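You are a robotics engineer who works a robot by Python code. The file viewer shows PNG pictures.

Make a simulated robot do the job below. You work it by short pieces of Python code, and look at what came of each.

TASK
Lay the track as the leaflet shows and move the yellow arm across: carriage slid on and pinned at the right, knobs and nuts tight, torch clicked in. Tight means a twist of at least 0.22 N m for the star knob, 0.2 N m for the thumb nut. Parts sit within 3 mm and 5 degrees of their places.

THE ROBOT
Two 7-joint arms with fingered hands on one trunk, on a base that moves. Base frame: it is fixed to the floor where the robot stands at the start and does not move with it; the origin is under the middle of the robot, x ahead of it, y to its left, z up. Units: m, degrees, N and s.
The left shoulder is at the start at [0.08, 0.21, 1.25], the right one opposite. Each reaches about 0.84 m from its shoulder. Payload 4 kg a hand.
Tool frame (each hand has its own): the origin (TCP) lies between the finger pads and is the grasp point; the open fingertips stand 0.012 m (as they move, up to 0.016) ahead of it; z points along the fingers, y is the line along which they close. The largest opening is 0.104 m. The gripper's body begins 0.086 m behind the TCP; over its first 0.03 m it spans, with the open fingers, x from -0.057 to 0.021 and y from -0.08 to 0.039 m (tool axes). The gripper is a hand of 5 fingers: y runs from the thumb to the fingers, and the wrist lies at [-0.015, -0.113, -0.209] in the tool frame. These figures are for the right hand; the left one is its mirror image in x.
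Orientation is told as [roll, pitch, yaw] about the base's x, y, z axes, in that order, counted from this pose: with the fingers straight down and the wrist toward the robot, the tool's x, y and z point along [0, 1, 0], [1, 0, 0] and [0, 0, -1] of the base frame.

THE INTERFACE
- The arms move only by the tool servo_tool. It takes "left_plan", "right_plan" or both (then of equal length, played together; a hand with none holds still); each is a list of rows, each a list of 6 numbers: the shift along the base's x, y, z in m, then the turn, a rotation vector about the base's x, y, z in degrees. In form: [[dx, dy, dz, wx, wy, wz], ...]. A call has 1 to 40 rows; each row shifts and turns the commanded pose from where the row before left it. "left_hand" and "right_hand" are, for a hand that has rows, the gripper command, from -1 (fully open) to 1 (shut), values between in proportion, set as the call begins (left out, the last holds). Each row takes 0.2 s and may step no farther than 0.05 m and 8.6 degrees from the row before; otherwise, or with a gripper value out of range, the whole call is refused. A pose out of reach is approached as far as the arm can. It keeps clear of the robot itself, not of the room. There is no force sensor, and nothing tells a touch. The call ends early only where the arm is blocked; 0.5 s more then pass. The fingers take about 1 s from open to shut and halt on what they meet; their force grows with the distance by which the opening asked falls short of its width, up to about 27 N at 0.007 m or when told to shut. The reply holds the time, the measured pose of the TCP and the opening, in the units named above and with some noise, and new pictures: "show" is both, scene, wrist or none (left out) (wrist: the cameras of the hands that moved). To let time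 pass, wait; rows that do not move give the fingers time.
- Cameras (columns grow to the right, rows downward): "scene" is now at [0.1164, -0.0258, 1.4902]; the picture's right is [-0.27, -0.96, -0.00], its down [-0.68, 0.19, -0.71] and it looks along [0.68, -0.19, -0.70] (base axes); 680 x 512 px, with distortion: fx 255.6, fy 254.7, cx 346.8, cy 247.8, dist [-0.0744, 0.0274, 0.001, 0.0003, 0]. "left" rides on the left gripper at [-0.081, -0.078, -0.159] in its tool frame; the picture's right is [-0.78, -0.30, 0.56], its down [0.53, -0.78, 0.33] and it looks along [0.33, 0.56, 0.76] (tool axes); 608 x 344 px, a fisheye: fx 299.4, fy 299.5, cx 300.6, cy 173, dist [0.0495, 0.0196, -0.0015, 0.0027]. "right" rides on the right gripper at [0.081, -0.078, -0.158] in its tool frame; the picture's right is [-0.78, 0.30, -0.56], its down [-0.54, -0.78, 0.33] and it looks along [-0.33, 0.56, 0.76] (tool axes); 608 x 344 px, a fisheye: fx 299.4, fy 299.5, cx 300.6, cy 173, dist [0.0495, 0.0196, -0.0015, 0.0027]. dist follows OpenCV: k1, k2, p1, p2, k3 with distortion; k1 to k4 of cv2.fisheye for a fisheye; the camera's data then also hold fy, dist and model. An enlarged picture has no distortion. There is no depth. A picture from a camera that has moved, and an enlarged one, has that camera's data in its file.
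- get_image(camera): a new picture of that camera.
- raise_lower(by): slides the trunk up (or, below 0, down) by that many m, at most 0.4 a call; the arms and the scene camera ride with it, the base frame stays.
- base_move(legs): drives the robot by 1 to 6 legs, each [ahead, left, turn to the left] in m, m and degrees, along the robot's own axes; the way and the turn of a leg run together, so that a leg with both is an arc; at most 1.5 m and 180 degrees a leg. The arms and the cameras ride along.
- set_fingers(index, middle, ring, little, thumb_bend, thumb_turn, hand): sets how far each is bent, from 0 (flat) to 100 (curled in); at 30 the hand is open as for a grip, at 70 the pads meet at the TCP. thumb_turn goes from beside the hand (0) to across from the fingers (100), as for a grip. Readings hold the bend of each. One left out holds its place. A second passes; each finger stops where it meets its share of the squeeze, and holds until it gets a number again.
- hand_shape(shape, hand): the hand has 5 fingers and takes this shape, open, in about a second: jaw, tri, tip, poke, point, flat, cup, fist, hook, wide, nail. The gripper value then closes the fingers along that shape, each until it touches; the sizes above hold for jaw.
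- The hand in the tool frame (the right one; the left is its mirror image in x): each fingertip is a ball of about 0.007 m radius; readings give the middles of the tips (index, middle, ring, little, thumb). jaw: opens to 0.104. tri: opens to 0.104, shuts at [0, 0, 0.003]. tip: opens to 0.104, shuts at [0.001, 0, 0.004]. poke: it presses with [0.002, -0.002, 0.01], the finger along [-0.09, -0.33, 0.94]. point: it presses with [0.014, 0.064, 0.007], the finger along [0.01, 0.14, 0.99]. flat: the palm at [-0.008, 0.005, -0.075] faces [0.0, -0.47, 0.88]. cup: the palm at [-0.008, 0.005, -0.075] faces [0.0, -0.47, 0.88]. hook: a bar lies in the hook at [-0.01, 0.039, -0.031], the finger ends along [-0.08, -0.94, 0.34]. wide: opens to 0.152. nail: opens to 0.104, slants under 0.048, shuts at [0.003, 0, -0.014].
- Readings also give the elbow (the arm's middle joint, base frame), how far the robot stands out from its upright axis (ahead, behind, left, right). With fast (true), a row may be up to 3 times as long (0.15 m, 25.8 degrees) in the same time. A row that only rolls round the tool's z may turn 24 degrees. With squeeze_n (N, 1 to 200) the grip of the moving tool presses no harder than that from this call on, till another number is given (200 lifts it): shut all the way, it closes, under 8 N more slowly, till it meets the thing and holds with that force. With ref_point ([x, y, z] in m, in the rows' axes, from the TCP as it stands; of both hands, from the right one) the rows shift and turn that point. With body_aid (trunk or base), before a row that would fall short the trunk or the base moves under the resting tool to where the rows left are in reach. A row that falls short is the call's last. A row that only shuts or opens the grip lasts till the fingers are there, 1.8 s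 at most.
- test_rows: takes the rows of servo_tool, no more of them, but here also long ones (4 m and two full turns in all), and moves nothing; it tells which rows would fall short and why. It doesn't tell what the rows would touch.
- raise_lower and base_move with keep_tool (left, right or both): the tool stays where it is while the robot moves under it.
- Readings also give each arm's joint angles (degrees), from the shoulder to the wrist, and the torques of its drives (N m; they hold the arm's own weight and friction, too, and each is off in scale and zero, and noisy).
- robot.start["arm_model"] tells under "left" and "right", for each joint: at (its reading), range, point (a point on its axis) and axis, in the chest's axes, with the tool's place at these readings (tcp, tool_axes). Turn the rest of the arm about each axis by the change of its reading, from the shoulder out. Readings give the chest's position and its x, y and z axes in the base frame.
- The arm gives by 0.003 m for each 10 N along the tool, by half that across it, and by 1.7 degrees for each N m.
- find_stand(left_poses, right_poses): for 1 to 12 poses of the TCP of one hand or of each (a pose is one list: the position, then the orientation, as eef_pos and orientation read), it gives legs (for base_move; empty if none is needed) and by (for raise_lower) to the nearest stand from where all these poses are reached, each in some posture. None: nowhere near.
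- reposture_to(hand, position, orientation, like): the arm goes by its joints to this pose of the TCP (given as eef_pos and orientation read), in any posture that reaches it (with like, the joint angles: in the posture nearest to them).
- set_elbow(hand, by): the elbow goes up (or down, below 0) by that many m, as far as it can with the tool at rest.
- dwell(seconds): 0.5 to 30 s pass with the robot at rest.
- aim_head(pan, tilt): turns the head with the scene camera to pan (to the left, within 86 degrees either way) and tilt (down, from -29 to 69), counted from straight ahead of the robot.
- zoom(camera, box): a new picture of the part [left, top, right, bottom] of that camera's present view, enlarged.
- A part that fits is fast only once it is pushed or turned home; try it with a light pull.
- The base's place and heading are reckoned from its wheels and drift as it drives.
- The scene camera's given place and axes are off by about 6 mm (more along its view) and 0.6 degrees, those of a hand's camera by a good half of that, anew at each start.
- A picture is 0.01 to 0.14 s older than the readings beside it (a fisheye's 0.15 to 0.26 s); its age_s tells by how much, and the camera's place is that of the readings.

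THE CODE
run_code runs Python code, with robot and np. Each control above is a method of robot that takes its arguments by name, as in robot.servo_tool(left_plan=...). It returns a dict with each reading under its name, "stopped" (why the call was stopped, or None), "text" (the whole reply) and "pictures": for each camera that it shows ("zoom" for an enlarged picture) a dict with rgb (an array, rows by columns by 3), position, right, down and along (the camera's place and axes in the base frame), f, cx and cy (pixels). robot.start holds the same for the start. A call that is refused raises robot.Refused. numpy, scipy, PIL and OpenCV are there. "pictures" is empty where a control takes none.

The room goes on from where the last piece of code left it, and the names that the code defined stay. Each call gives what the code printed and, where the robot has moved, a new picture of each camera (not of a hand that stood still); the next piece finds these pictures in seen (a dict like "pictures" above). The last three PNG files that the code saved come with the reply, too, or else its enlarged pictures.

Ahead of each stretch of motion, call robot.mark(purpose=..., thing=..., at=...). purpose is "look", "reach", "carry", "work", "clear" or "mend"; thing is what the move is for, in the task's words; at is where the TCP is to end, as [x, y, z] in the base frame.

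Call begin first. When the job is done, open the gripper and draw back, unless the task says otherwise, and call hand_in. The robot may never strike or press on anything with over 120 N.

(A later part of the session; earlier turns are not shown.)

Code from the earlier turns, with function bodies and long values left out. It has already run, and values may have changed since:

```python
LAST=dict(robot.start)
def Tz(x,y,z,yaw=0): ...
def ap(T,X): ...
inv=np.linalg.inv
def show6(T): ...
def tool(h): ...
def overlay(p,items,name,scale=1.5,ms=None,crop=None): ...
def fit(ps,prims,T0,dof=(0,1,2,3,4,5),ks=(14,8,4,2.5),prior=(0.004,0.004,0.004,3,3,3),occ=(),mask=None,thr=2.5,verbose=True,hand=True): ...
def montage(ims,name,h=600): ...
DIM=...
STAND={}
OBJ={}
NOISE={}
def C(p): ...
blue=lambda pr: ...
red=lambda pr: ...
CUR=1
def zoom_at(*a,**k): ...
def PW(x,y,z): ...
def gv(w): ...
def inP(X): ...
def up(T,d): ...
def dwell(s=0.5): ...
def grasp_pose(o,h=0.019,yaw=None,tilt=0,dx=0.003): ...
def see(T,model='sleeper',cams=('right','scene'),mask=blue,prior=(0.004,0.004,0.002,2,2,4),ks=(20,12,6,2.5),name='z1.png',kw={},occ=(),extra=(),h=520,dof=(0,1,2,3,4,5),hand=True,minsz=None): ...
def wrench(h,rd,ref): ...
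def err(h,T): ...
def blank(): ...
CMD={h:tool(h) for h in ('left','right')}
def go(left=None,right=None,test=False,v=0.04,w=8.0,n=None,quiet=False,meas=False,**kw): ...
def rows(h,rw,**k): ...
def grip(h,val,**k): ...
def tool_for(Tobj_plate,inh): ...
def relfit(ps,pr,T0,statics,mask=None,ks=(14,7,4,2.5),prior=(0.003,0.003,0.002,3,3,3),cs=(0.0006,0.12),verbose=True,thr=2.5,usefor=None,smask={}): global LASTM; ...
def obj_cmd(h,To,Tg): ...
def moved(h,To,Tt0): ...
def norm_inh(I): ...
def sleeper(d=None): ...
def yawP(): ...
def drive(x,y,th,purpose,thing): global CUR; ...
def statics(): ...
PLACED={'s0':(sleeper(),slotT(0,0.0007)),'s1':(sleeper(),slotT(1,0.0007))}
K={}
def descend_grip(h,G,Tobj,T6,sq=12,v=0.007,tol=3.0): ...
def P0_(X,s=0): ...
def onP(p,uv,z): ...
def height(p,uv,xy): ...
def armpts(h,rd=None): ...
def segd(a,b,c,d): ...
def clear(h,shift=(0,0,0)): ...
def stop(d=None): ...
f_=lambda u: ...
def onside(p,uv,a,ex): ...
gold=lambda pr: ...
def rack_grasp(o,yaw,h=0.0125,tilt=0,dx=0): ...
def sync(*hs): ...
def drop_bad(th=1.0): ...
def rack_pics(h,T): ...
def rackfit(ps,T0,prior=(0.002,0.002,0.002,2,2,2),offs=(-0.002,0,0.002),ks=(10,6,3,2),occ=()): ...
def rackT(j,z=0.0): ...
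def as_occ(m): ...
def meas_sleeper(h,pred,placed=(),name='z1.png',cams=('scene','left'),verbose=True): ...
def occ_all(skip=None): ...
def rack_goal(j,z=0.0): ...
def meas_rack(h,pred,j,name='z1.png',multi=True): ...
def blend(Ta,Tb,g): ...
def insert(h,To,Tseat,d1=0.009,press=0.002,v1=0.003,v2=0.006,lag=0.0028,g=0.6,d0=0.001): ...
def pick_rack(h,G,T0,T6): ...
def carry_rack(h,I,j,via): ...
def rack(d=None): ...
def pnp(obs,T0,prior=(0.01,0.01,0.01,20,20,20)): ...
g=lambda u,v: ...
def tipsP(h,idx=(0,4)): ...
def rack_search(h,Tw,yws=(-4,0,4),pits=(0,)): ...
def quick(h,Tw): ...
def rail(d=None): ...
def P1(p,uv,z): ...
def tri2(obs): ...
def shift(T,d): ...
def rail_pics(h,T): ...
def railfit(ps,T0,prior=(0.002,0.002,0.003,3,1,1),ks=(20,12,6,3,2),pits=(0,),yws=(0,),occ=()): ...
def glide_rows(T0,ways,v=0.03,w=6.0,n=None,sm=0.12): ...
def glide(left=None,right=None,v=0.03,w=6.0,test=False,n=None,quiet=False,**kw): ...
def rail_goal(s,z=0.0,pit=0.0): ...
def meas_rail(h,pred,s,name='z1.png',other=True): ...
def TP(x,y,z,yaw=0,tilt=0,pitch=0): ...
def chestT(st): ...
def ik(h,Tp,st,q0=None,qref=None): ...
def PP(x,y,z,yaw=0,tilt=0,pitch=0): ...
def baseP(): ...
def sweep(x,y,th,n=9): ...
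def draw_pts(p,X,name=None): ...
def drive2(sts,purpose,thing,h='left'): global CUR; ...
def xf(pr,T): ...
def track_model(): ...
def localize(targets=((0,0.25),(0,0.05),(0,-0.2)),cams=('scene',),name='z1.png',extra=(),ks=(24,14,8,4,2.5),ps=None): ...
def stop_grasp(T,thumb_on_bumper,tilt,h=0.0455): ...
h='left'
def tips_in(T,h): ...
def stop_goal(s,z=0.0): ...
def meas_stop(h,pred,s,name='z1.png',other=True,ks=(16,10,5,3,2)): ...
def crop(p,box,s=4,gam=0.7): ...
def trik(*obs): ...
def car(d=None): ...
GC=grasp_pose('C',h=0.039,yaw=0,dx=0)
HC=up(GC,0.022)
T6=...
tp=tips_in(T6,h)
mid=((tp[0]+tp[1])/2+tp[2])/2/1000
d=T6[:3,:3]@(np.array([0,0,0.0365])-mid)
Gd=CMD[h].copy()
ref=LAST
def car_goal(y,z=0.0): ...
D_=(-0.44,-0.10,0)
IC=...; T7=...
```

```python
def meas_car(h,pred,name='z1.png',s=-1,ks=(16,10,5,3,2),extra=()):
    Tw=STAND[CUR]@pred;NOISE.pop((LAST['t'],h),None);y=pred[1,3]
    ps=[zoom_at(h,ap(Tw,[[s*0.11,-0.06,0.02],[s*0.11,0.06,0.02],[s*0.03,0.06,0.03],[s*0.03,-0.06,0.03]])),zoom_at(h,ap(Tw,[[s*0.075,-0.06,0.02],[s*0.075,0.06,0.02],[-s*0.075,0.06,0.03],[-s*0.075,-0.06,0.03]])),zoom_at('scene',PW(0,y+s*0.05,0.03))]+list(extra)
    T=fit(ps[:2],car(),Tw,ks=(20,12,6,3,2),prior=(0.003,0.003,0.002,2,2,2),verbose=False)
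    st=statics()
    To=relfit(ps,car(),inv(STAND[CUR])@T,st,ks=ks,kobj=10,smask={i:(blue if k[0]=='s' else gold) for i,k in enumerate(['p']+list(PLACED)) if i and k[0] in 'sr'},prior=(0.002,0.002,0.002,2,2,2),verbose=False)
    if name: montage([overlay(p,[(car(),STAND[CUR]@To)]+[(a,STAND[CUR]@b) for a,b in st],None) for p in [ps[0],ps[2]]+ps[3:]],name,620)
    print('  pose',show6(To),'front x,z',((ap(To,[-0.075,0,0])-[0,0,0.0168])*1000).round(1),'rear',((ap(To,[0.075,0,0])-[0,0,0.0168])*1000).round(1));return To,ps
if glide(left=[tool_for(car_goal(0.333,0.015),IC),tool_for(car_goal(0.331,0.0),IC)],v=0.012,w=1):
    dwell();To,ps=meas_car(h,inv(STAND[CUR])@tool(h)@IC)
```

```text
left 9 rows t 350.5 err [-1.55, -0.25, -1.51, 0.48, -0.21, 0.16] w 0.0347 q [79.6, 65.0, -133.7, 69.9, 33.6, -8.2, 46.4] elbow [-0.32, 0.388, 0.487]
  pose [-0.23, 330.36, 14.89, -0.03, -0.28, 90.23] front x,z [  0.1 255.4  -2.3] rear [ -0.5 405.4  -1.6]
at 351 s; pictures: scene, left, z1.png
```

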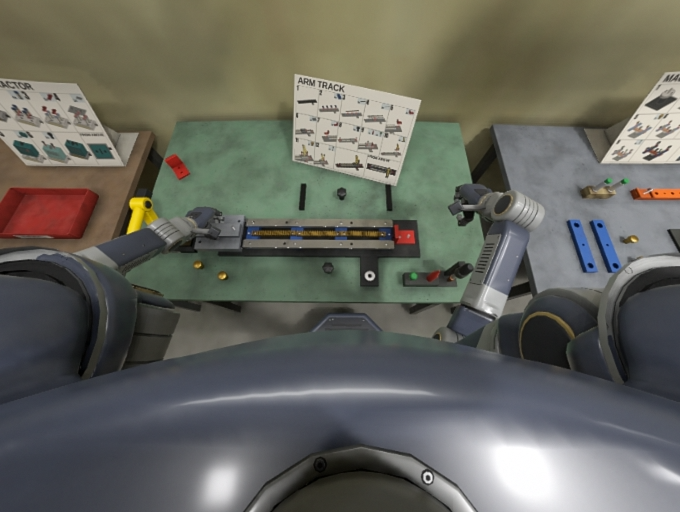

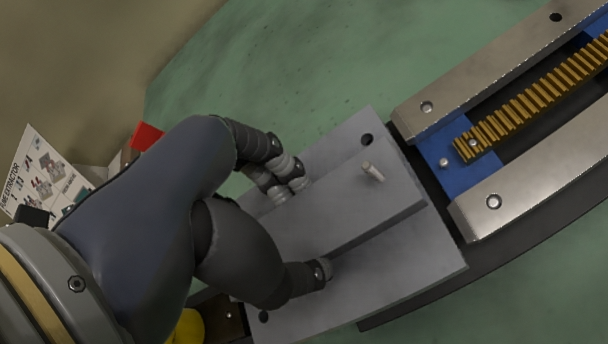

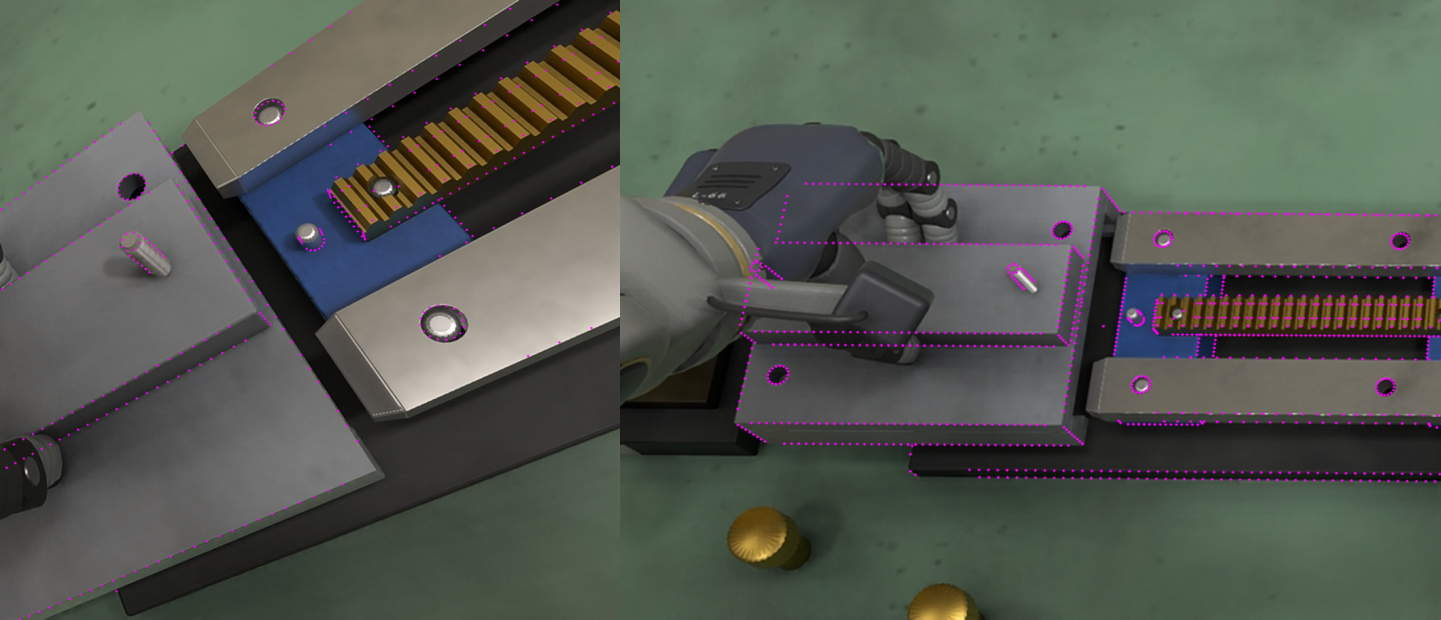

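```python
robot.mark(purpose='work',thing='carriage',at=list(tool_for(car_goal(-0.17),IC)[:3,3]))
Tt0=tool(h);ref=LAST
Ta=obj_cmd(h,To,car_goal(0.3275,-0.0004))
go(left=[Ta,shift(Ta,(0,-0.022,0))],v=0.003,w=0.5);dwell();print(wrench(h,LAST,ref)[0].round(1))
To,ps=meas_car(h,moved(h,To,Tt0))
```

```text
left t 353.3 err [-0.79, -0.73, -1.03, 0.75, -0.24, 0.39] w 0.0345 q [81.6, 61.7, -130.5, 73.5, 29.5, -13.4, 45.7] elbow [-0.329, 0.383, 0.469]
[ 4.1  6.6 -0.2]
  pose [-0.08, 305.35, 16.32, -0.05, -0.12, 90.73] front x,z [  0.9 230.4  -0.6] rear [ -1.  380.3  -0.3]
at 354 s; pictures: scene, left, z1.png
```

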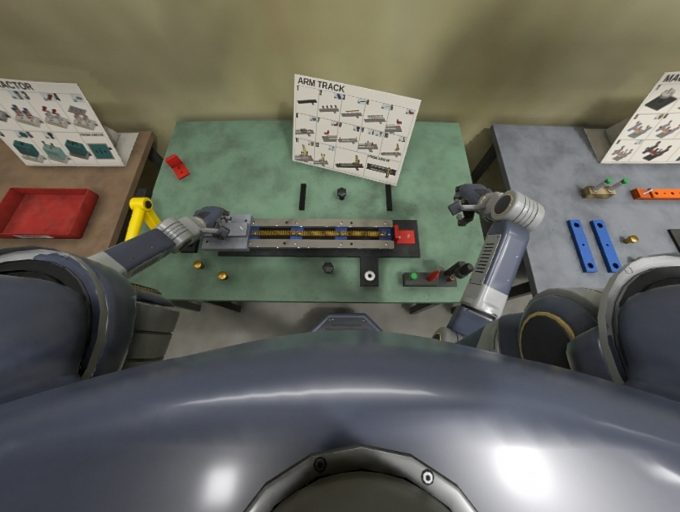

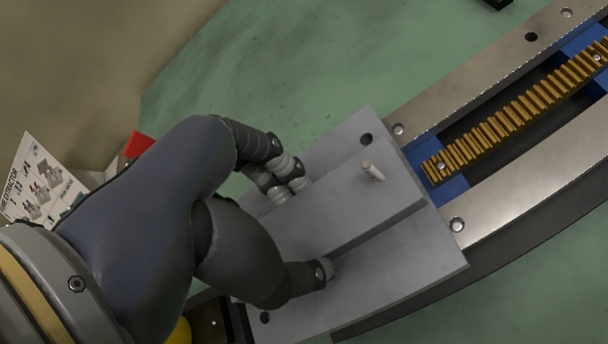

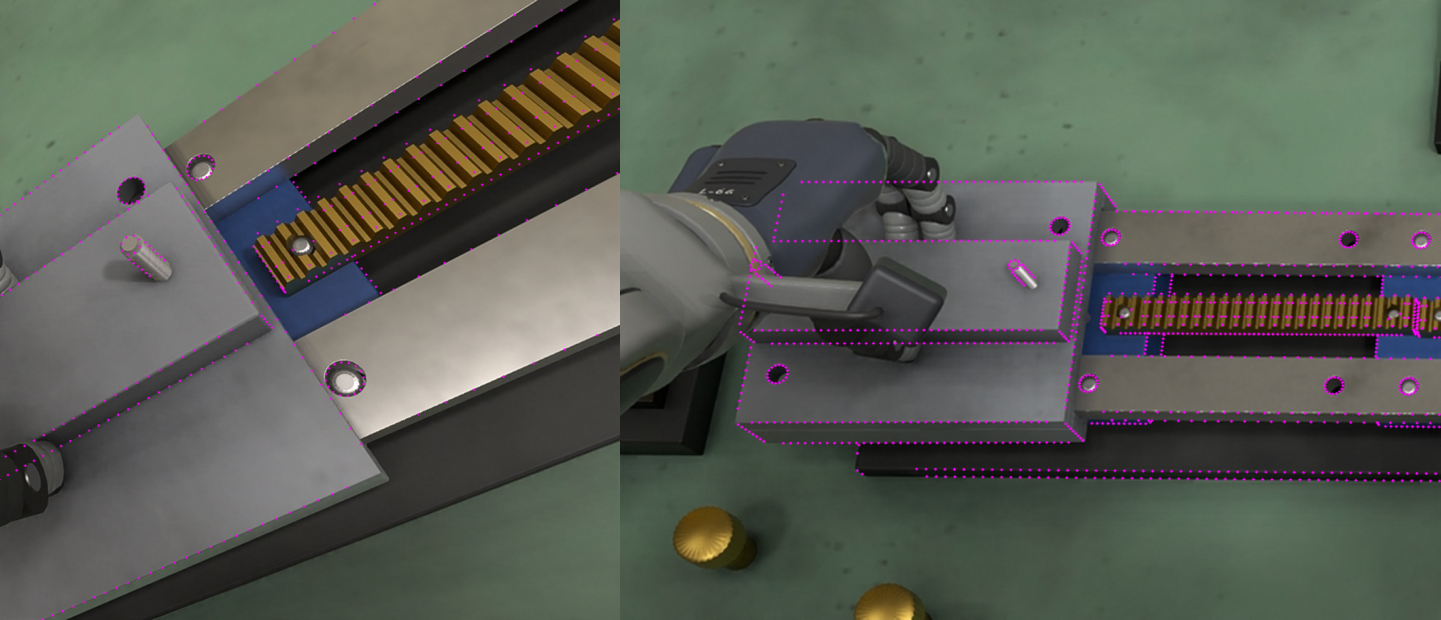

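```python
Tt0=tool(h)
Ta=STAND[CUR]@Tz(0,0.305,0,-0.4)@Tz(0,-0.305,0,0)@inv(STAND[CUR])@CMD[h]
glide(left=[shift(Ta,(0,-0.02,0)),shift(Ta,(0,-0.14,-0.0003))],v=0.012);dwell();print(wrench(h,LAST,ref)[0].round(1))
To,ps=meas_car(h,moved(h,To,Tt0))
```

```text
left 15 rows t 357.1 err [-0.05, -1.51, 0.28, 0.75, -0.15, 0.39] w 0.0345 q [84.8, 41.9, -123.3, 85.3, 7.8, -35.5, 48.3] elbow [-0.353, 0.319, 0.384]
[20.4 18.7 -8.9]
  pose [0.28, 165.24, 16.46, 0.03, -0.08, 90.19] front x,z [ 0.5 90.2 -0.4] rear [  0.  240.2  -0.2]
at 358 s; pictures: scene, left, z1.png
```

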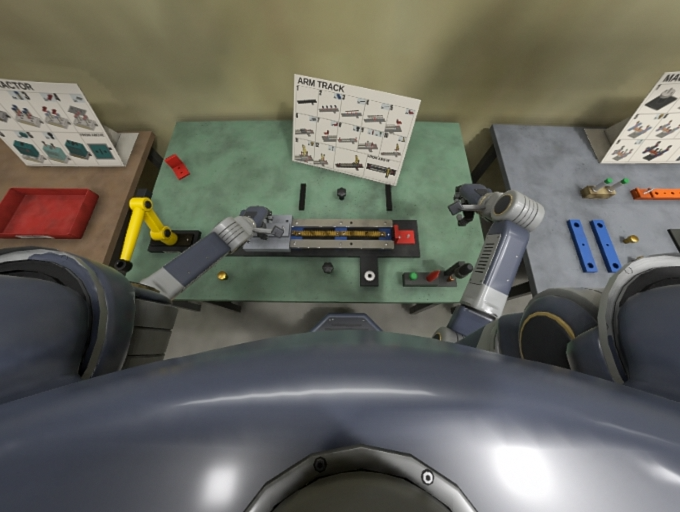

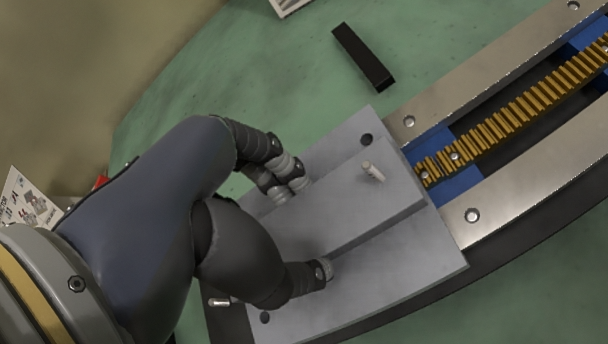

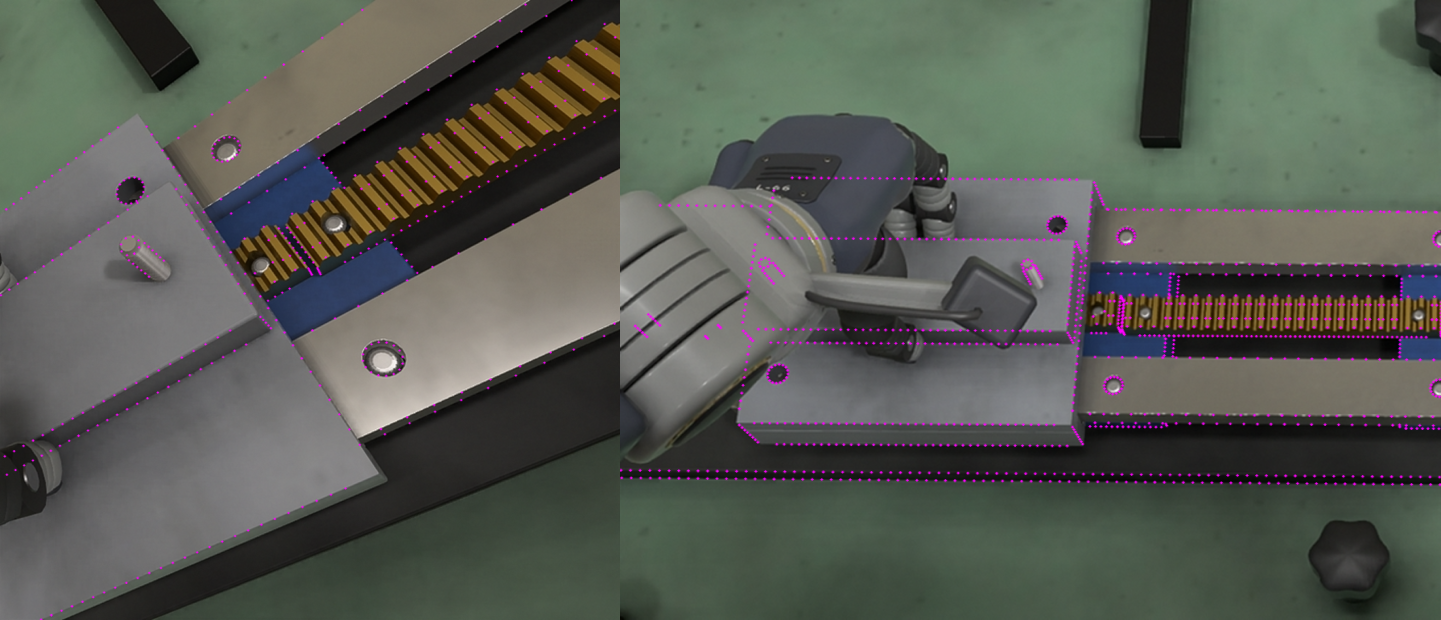

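```python
Tt0=tool(h)
glide(left=[shift(CMD[h],(0,-0.165-To[1,3]+0.001,0))],v=0.025);dwell()
To,ps=meas_car(h,moved(h,To,Tt0),extra=[zoom_at('right',PW(0,-0.24,0.03),minsz=1.2)])
```

```text
left 17 rows t 361.4 err [-0.55, -1.89, -0.22, 0.65, -0.15, 0.09] w 0.0345 q [-3.4, 26.1, -70.7, 64.9, -12.1, -63.9, 78.4] elbow [-0.23, 0.124, 0.327]
  pose [0.78, -164.51, 16.04, -0.18, -0.06, 88.95] front x,z [  -0.6 -239.5   -0.8] rear [  2.1 -89.5  -0.7]
at 362 s; pictures: scene, left
```

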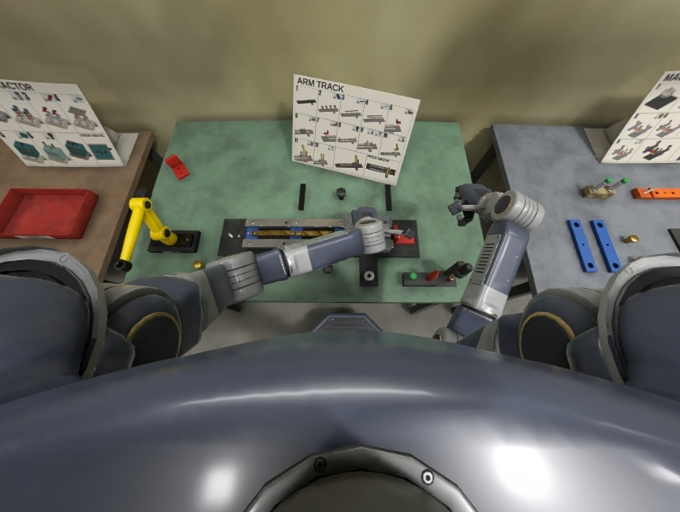

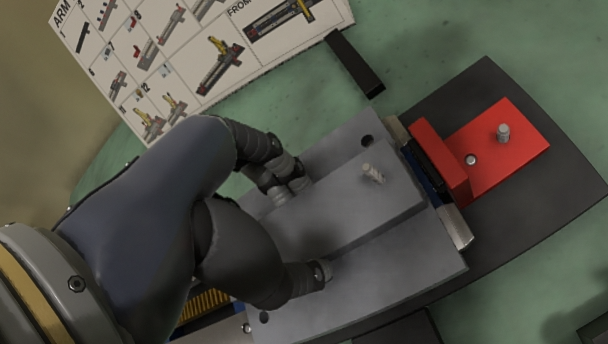

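```python
Tt0=tool(h)
Tg=Tz(-0.0003,-0.1700,To[2,3]+0.0003,90)
Tg[:3,:3]=Tz(0,0,0,90.1-88.95)[:3,:3]@To[:3,:3]
go(left=obj_cmd(h,To,Tg),v=0.0015,w=0.4);dwell()
ex=[zoom_at('right',PW(0,-0.24,0.03),minsz=1.2)]
To,ps=meas_car(h,moved(h,To,Tt0),extra=ex,name=None)
print('lock hole',(ap(To,[DIM['Hx'],DIM['Hy'],0])*1000).round(2),'far hole',(ap(To,[-DIM['Hx'],-DIM['Hy'],0])*1000).round(2))
montage([overlay(p,[(car(),STAND[CUR]@To)]+[(a,STAND[CUR]@b) for a,b in statics()],None) for p in (ps[0],ps[3])],'z2.png',600)
```

```text
left t 363.8 err [-1.11, -1.1, -0.82, 0.56, -0.44, -0.06] w 0.0345 q [-5.4, 26.5, -70.1, 64.1, -12.4, -64.9, 80.4] elbow [-0.227, 0.118, 0.329]
  pose [-0.53, -169.21, 16.09, -0.08, -0.05, 89.69] front x,z [  -0.9 -244.2   -0.8] rear [ -0.1 -94.2  -0.6]
lock hole [ -38.18 -108.96   16.09] far hole [  37.12 -229.47   16.09]
at 364 s; pictures: scene, left, z2.png
```

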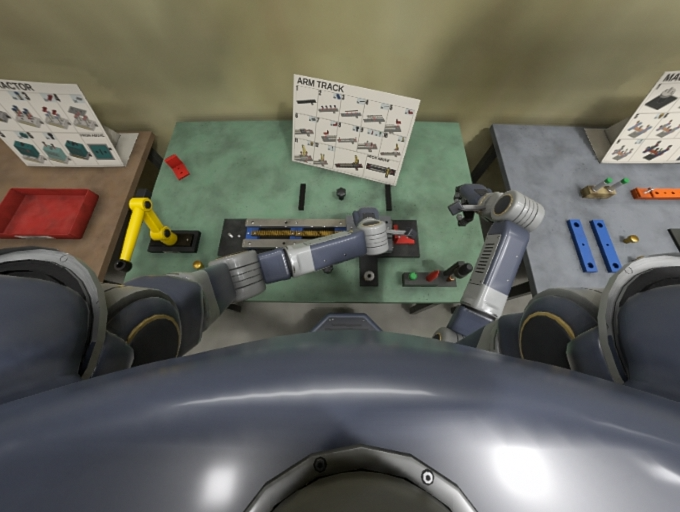

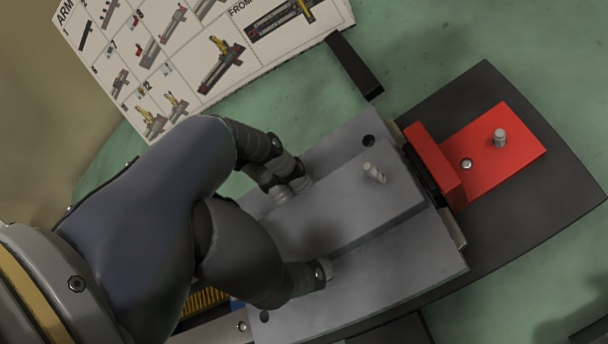

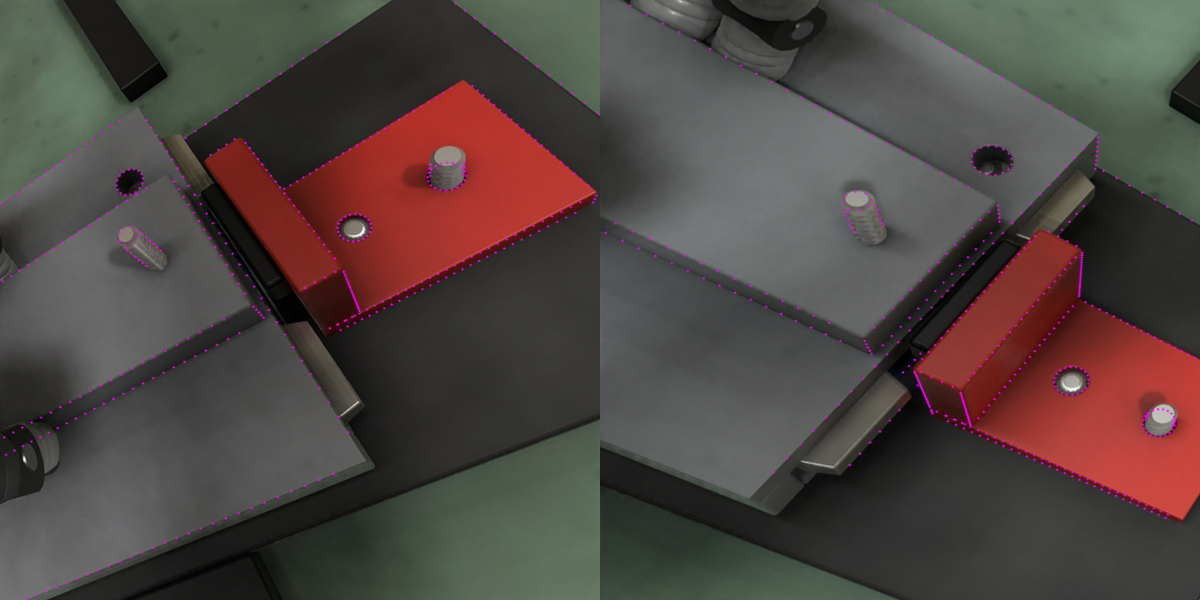

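```python
Tt0=tool(h)
go(left=shift(CMD[h],(0,-0.001,0)),v=0.0006);dwell()
ex=[zoom_at('right',PW(0,-0.24,0.03),minsz=1.2)]
To,ps=meas_car(h,moved(h,To,Tt0),extra=ex,name=None)
print('lock hole',(ap(To,[DIM['Hx'],DIM['Hy'],0])*1000).round(2))
blank()
```

```text
left t 364.9 err [-0.92, -0.04, -1.12, 0.66, -0.44, -0.06] w 0.0339 q [-5.5, 26.6, -70.0, 64.0, -12.3, -64.9, 80.4] elbow [-0.226, 0.116, 0.331]
  pose [-0.45, -169.69, 16.05, -0.15, -0.04, 89.73] front x,z [  -0.8 -244.7   -0.8] rear [ -0.1 -94.7  -0.7]
lock hole [ -38.14 -109.46   15.99]
at 365 s; pictures: scene, z0.png
```

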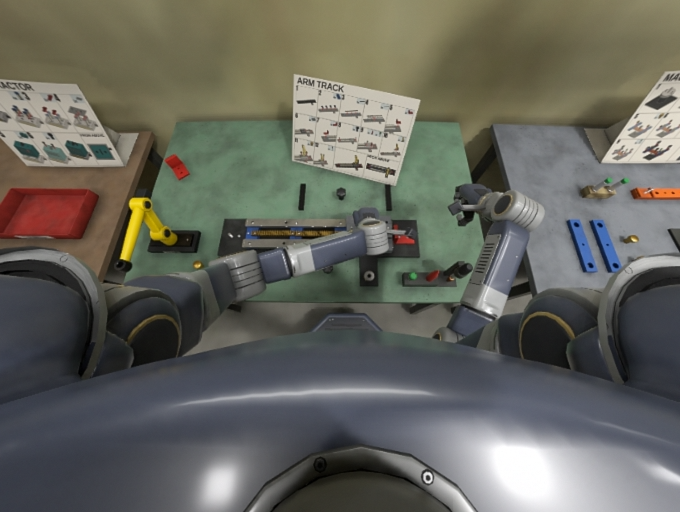

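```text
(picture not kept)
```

```python
robot.mark(purpose='clear',thing='carriage',at=list(up(tool(h),0.06)[:3,3]))
grip(h,gv(0.058))
G2=stop_grasp(OBJ['T2'],False,0,h=0.044);g=inP(G2[:3,3]);print(g)
E_=(-0.28,0.25,0)
for T in (inv(STAND[CUR])@G2,PP(0,0.256,0.045,-90),PP(0,0.256,0.045,-90,-15)):
    q,e,el,d=ik('left',T,E_+(1.46,),q0=[40,60,-120,80,0,-30,50]);print(q.round(0).tolist(),round(e,1),'elbow',el.round(2).tolist(),'d',round(d,3))
robot.mark(purpose='reach',thing='stop',at=list(G2[:3,3]))
ok=glide(left=[up(CMD[h],0.065),TP(0.06,0.0,0.135,15),TP(g[0]-0.17,g[1]-0.36,0.12,37.8)],v=0.04,w=8)
dwell();sweep(*E_)
qs=[zoom_at('scene',PW(0,-0.15,0.04)),zoom_at('right',PW(0,-0.2,0.04),minsz=1.5)]
To=relfit(qs,car(),To,statics(),ks=(10,5,3,2),kobj=10,prior=(0.002,0.002,0.001,1,1,1),verbose=False);print(show6(To),'lock hole',(ap(To,[DIM['Hx'],DIM['Hy'],0])*1000).round(2))
montage([overlay(p,[(car(),STAND[CUR]@To)],None) for p in qs],'z1.png',600)
```

```text
grip 0.0602 [47.0, 47.0, 96.0, 97.0, 46.0, 100.0] [[-8.7, 35.7, 4.1], [7.5, 35.4, 3.7], [25.4, -7.3, -57.1], [35.4, -8.6, -63.0], [-0.6, -36.7, 2.7]]
[0.3157 0.5919 0.0333]
[34.0, 49.0, -96.0, 37.0, 20.0, -40.0, 83.0] 0.0 elbow [-0.03, 0.61, 0.4] d 0.557
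[21.0, 62.0, -144.0, 84.0, 18.0, -5.0, 39.0] 0.0 elbow [0.05, 0.57, 0.47] d 0.419
[34.0, 52.0, -143.0, 90.0, -10.0, -20.0, 41.0] 0.0 elbow [-0.01, 0.61, 0.43] d 0.396
left 16 rows t 371.0 err [-3.09, 0.26, -1.85, 0.39, 0.31, 0.25] w 0.0602 q [41.2, 33.2, -57.8, 63.7, -3.0, -60.4, 56.4] elbow [-0.251, 0.226, 0.342]
left {'upper': 0.087, 'fore': 0.056, 'hand': 0.088, 'cam': 0.18, 'tips': 0.104} tcp ends [0.299 0.584 0.118] elbow [-0.094  0.576  0.342]
right {'upper': 0.218, 'fore': 0.139, 'hand': 0.11, 'cam': 0.172, 'tips': 0.074} tcp ends [ 0.158 -0.054  0.186] elbow [-0.216  0.05   0.3  ]
[-0.68, -170.06, 16.06, -0.11, 0.01, 89.92] lock hole [ -38.57 -109.96   15.97]
at 372 s; pictures: scene, left, z1.png
```

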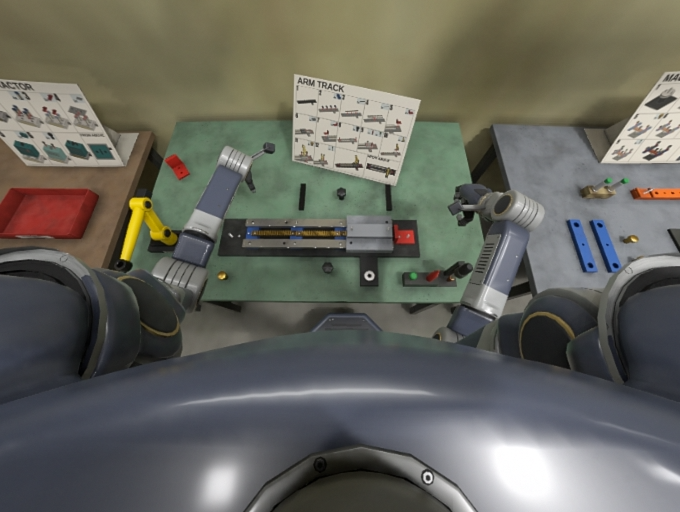

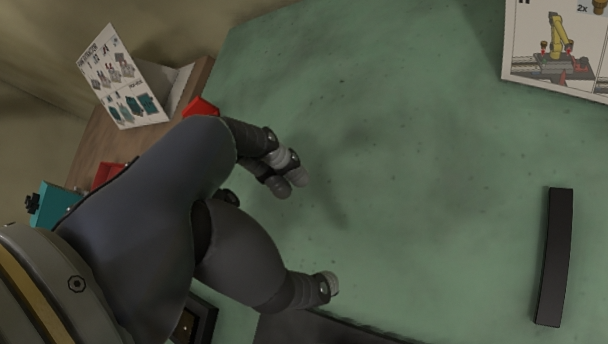

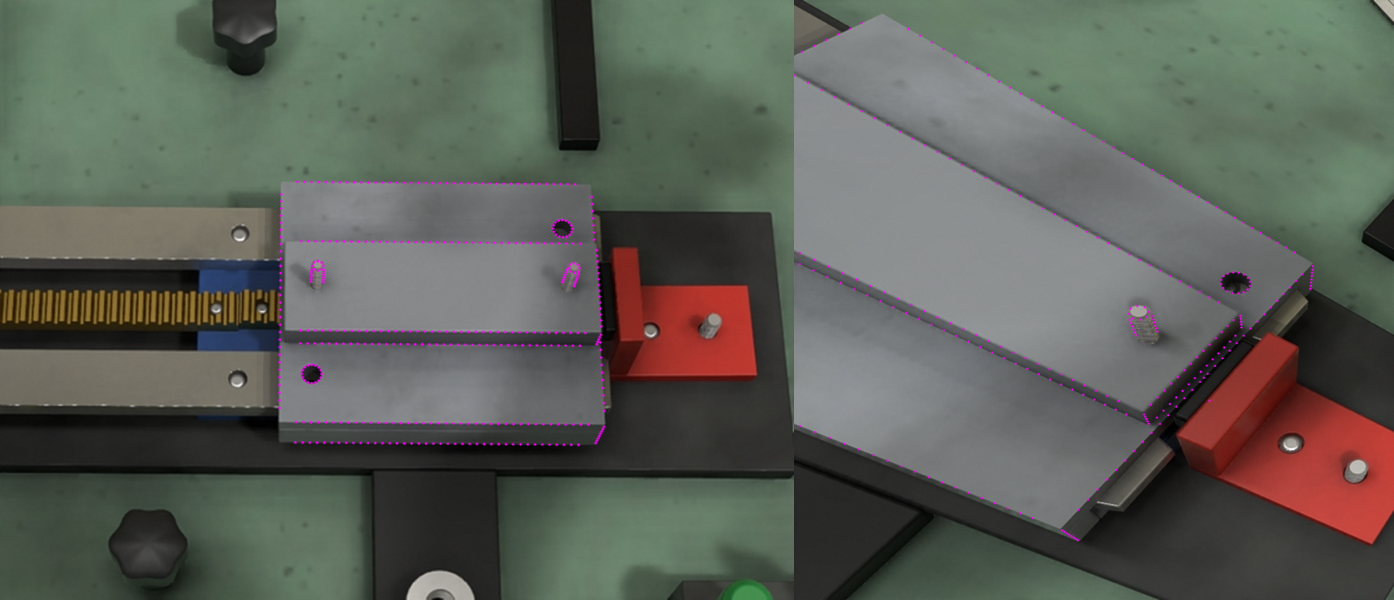

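```python
PLACED['c']=(car(),To.copy());OBJ['Cg']=To.copy()
K['knobA_s9']=zoom_at('scene',PW(-0.116,-0.036,0.015));K['knobB_s9']=zoom_at('scene',PW(0.167,-0.076,0.015));K['holder_s9']=zoom_at('scene',PW(-0.146,-0.37,0.06));K['nuts_s9']=zoom_at('scene',PW(-0.12,0.35,0.01))
drive2([E_],'reach','stop')
ps=localize(targets=((0.0,0.28),(0.0,0.1),(0.0,-0.08)),cams=('scene',),name=None)
G2=stop_grasp(OBJ['T2'],False,-6,h=0.044);H2=up(G2,0.03)
robot.mark(purpose='reach',thing='stop',at=list(G2[:3,3]))
if glide(left=[H2],v=0.02,left_hand=gv(0.045)):
    dwell();print(clear('left'))
    T6,ps=see(STAND[CUR]@OBJ['T2'],'stop',cams=('left',),mask=red)
    print(tips_in(T6,h).tolist())
```

```text
stopped None base [0.5197, -0.197, -19.0] chest z 1.4612
fit [('scene', 230, 0.29), ('scene', 310, 0.3), ('scene', 234, 0.37)] sd [0.02, 0.07, 0.01] moved [-0.34, -1.01, 0.0, 0.0, 0.0, -0.11]
base in plate frame [-0.2777  0.2501] 0.05918802070807416
left 4 rows t 376.4 err [-4.0, -0.89, -3.22, 0.53, 0.29, 0.14] w 0.0425 q [30.5, 37.5, -57.1, 44.4, -5.6, -53.0, 62.6] elbow [-0.06, 0.564, 0.356]
{'upper': np.float64(0.102), 'fore': np.float64(0.041), 'hand': np.float64(0.099), 'cam': np.float64(0.197), 'tips': np.float64(0.196)}
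fit [('left', 242, 0.29)] sd [0.05, 0.05, 0.11, 0.07, 0.07, 0.04] moved [-0.26, -0.33, -0.28, 0.03, 0.36, 0.16]
[[76.5, -6.1, 66.5], [76.3, 11.1, 68.6], [16.2, 1.6, 67.9]]
at 377 s; pictures: scene, right, left, z1.png
```

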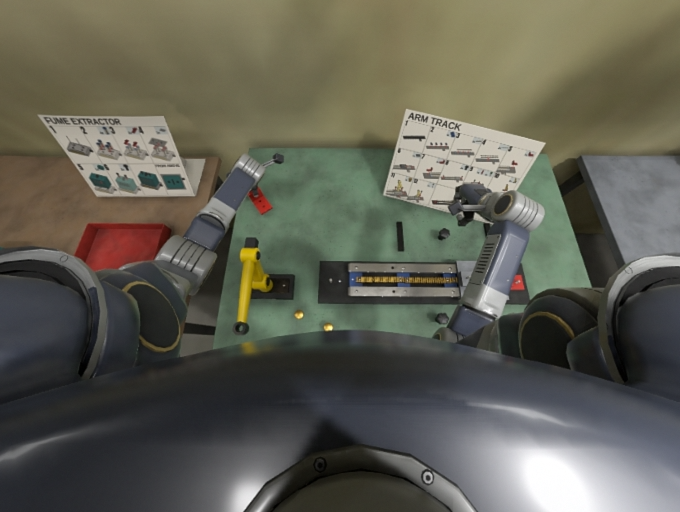

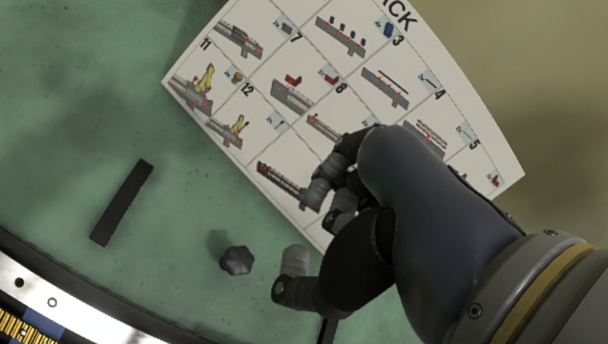

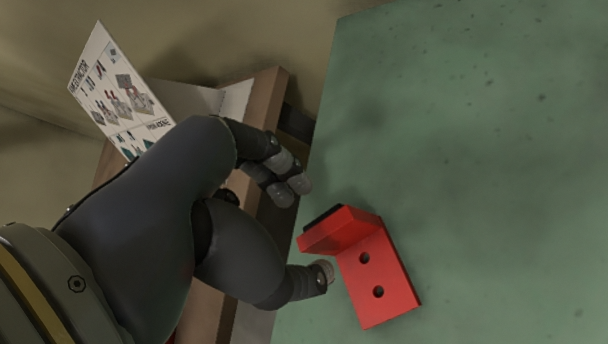

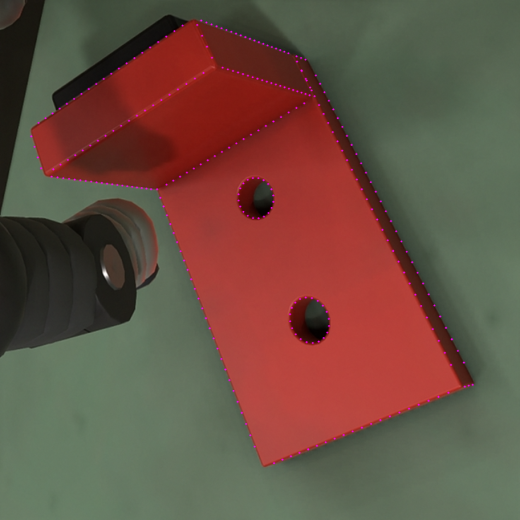

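```python
sync('left')
tp=tips_in(T6,h);mid=((tp[0]+tp[1])/2+tp[2])/2/1000
d=T6[:3,:3]@(np.array([(DIM['tu']+DIM['bx'])/2,0,0.041])-mid)
Gd=CMD[h].copy();Gd[:3,3]+=d
ref=LAST;go(left=[up(Gd,0.018),Gd],v=0.008);print(tips_in(T6,h).tolist(),clear(h))
if abs(err(h,Gd)[:3]).max()<3:
    grip(h,1,squeeze_n=16);print(tips_in(T6,h).tolist())
    robot.mark(purpose='carry',thing='stop',at=list(PW(0,0.256,0.044)))
    glide(left=up(CMD[h],0.08),v=0.025);dwell();print(clear(h))
    T7,ps=see(up(T6,0.08),'stop',cams=('left',),mask=red,ks=(30,16,8,4,2),prior=(0.003,0.003,0.002,3,3,3));IS=inv(tool(h))@T7
    print(tips_in(T7,h).tolist(),show6(inv(STAND[CUR])@T7))
```

```text
left t 378.2 err [-0.42, 1.08, 0.74, 0.0, 0.0, 0.1] w 0.044 q [25.7, 39.2, -56.2, 34.8, -5.8, -47.1, 66.1] elbow [-0.046, 0.553, 0.361]
[[79.9, -6.9, 40.6], [79.7, 10.2, 42.6], [19.6, 0.6, 41.9]] {'upper': np.float64(0.104), 'fore': np.float64(0.033), 'hand': np.float64(0.094), 'cam': np.float64(0.2), 'tips': np.float64(0.206)}
grip 0.0132 [65.0, 66.0, 98.0, 99.0, 65.0, 100.0] [[-8.5, 13.6, 4.1], [8.5, 13.7, 4.4], [24.3, -6.7, -60.2], [36.5, -8.0, -65.9], [0.6, -14.4, 3.1]]
[[62.8, -7.3, 40.1], [62.9, 9.6, 41.8], [34.7, 1.6, 41.9]]
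left 7 rows t 381.8 err [0.14, -0.84, 0.94, -0.02, -0.14, -0.0] w 0.0131 q [34.2, 38.4, -56.9, 55.2, -3.4, -62.0, 57.4] elbow [-0.065, 0.577, 0.357]
{'upper': np.float64(0.109), 'fore': np.float64(0.07), 'hand': np.float64(0.131), 'cam': np.float64(0.208), 'tips': np.float64(0.191)}
fit [('left', 200, 0.17)] sd [0.05, 0.05, 0.09, 0.05, 0.07, 0.04] moved [-1.08, -2.08, -0.75, 0.32, -0.83, 2.47]
[[63.5, -9.4, 40.0], [64.3, 7.5, 41.6], [35.9, 0.7, 42.2]] [277.11, 558.97, 68.16, 0.4, -0.55, 40.36]
at 382 s; pictures: scene, left, z1.png
```

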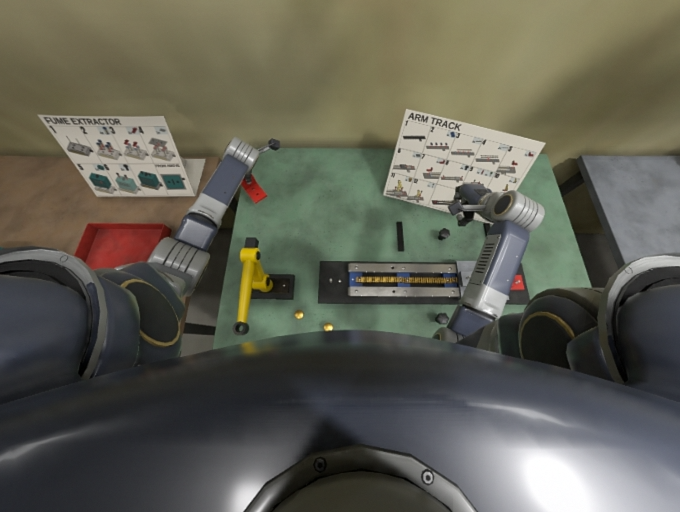

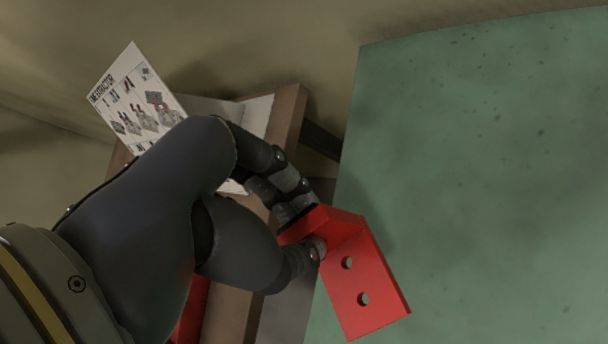

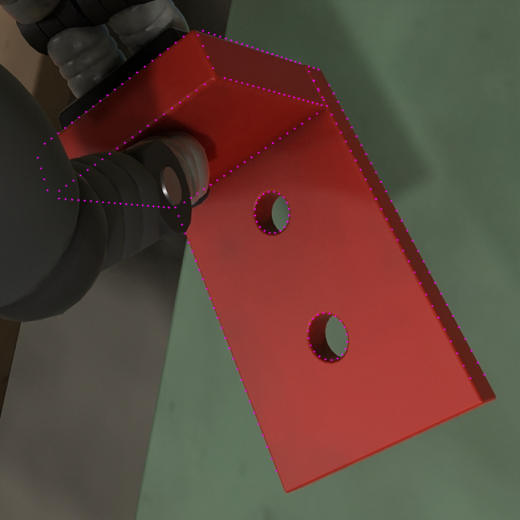

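```python
ok=glide(left=[TP(0.30,0.38,0.125,0,-2),TP(0.15,0.265,0.115,-55,-6)],v=0.04,w=8)
c=clear(h);print(c)
if ok and min(c.values())>0.02:
    if glide(left=[tool_for(stop_goal(1,0.055),IS),tool_for(stop_goal(1,0.027),IS)],v=0.03,w=7):
        dwell();print(clear(h));To,ps=meas_stop(h,inv(STAND[CUR])@tool(h)@IS,1,other=False)
else: blank()
```

```text
left 16 rows t 385.9 err [1.25, 0.32, 1.75, -0.34, 0.13, 0.26] w 0.0128 q [47.9, 29.4, -98.4, 87.8, 28.4, -46.3, -8.2] elbow [-0.116, 0.585, 0.341]
{'upper': np.float64(0.102), 'fore': np.float64(0.076), 'hand': np.float64(0.116), 'cam': np.float64(0.186), 'tips': np.float64(0.177)}
left 10 rows t 388.2 err [-0.68, 0.1, 1.05, -0.14, -0.11, 0.26] w 0.0124 q [54.6, 40.7, -130.0, 93.3, 48.8, -32.6, -35.6] elbow [-0.098, 0.638, 0.381]
{'upper': np.float64(0.162), 'fore': np.float64(0.065), 'hand': np.float64(0.091), 'cam': np.float64(0.123), 'tips': np.float64(0.162)}
  off [-0.21, 0.15, 27.37, -1.08, -0.16, -0.8]
at 389 s; pictures: scene, left, z1.png
```

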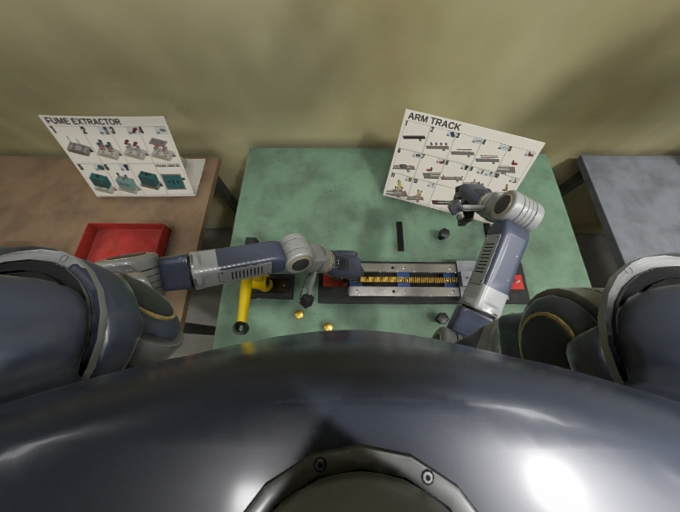

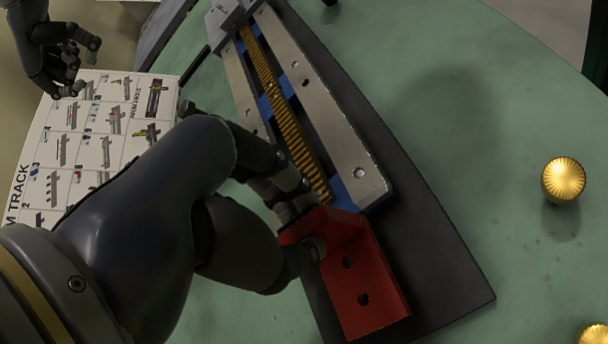

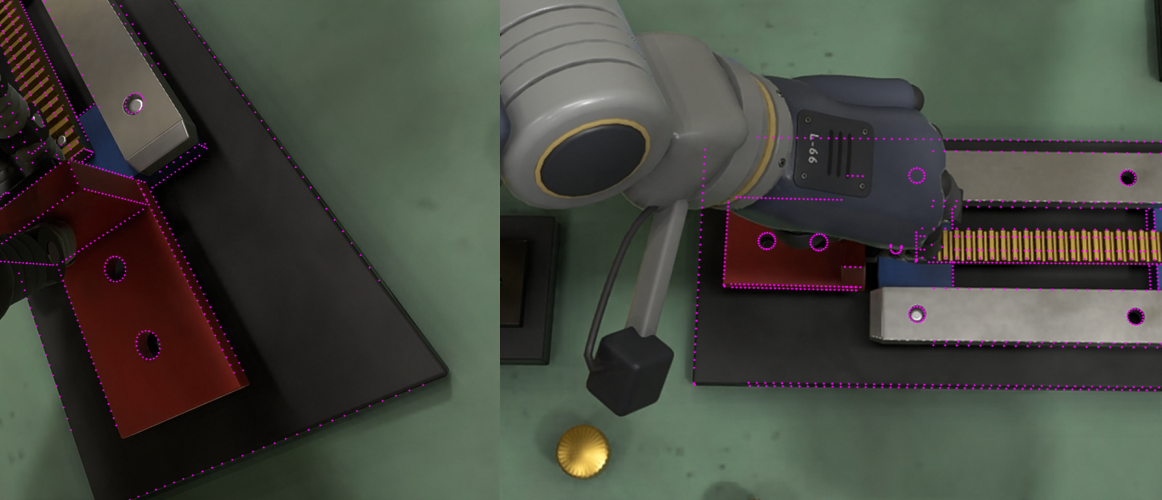

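```python
Tt0=tool(h);ref=LAST
Ta=obj_cmd(h,To,stop_goal(1,0.0250))
go(left=[Ta,up(Ta,-0.012)],v=0.0025,w=0.6);dwell();print(wrench(h,LAST,ref)[0].round(1))
To,ps=meas_stop(h,moved(h,To,Tt0),1,other=False,name=None);e=show6(inv(stop_goal(1))@To)
if e[2]<15 and abs(e[5])<2:
    Tt0=tool(h);go(left=shift(CMD[h],(0,0,-To[2,3]-0.0012)),v=0.003);dwell();print(wrench(h,LAST,ref)[0].round(1),clear(h))
    To,ps=meas_stop(h,moved(h,To,Tt0),1,other=False)
else: blank()
```

```text
left t 390.8 err [0.04, 0.38, 0.38, -0.32, 0.36, 0.35] w 0.0124 q [55.3, 39.2, -131.3, 90.8, 46.8, -30.4, -35.4] elbow [-0.1, 0.633, 0.375]
[ 3.6  1.3 -0.9]
  off [0.21, -0.08, 13.02, -0.41, -0.23, 0.09]
left t 392.7 err [0.03, -1.42, 3.2, -0.42, 0.36, 0.35] w 0.0127 q [54.2, 38.4, -131.7, 87.8, 47.9, -28.0, -36.7] elbow [-0.098, 0.627, 0.371]
[6.  1.1 2. ] {'upper': np.float64(0.147), 'fore': np.float64(0.046), 'hand': np.float64(0.077), 'cam': np.float64(0.121), 'tips': np.float64(0.165)}
  off [0.27, -0.18, 1.1, -0.11, 0.15, 0.18]
at 393 s; pictures: scene, left, z1.png
```

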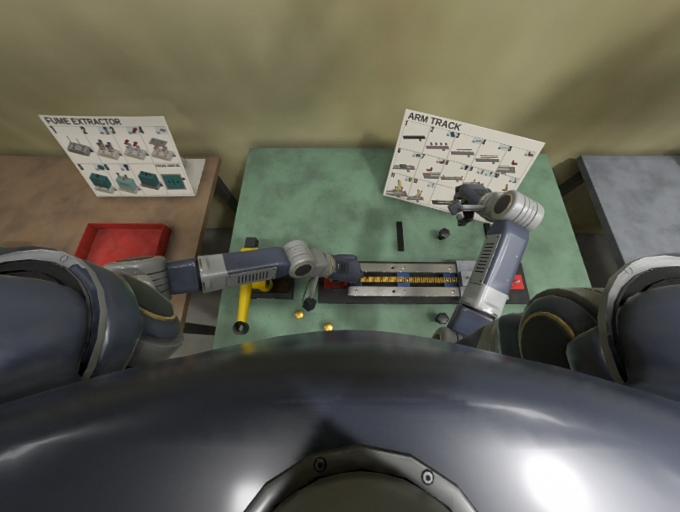

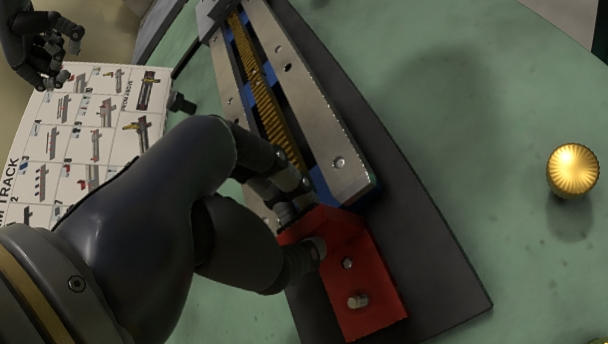

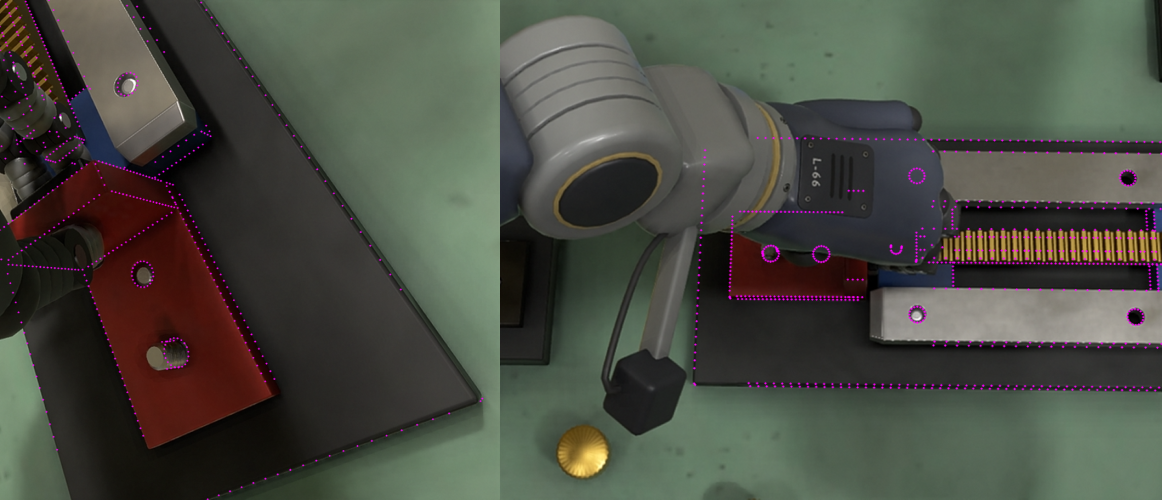

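```python
PLACED['t1']=(stop(),stop_goal(1))
K['nut_l10']=zoom_at('left',PW(-0.135,0.305,0.01));K['knobB_l10']=zoom_at('left',PW(0.167,-0.076,0.015));K['knobB_r10']=zoom_at('right',PW(0.167,-0.076,0.015));K['nuts_s10']=zoom_at('scene',PW(-0.1,0.39,0.01));K['knobB_s10']=zoom_at('scene',PW(0.167,-0.076,0.015));K['arm_s10']=zoom_at('scene',PW(-0.08,0.5,0.12))
print([k for k in K if 'knob' in k])
montage([K[k]['rgb'] for k in('knobB_l10','knob_r5','knob_l')],'z1.png',560)
montage([K[k]['rgb'] for k in('nut_l10','knobB_r10','knob_s')],'z2.png',560)
```

```text
['knob_s', 'knob_l', 'knob_r5', 'knob_s5', 'knob2_s5', 'knob2_s8', 'knobA_s9', 'knobB_s9', 'knobB_l10', 'knobB_r10', 'knobB_s10']
at 393 s; pictures: z1.png, z2.png
```

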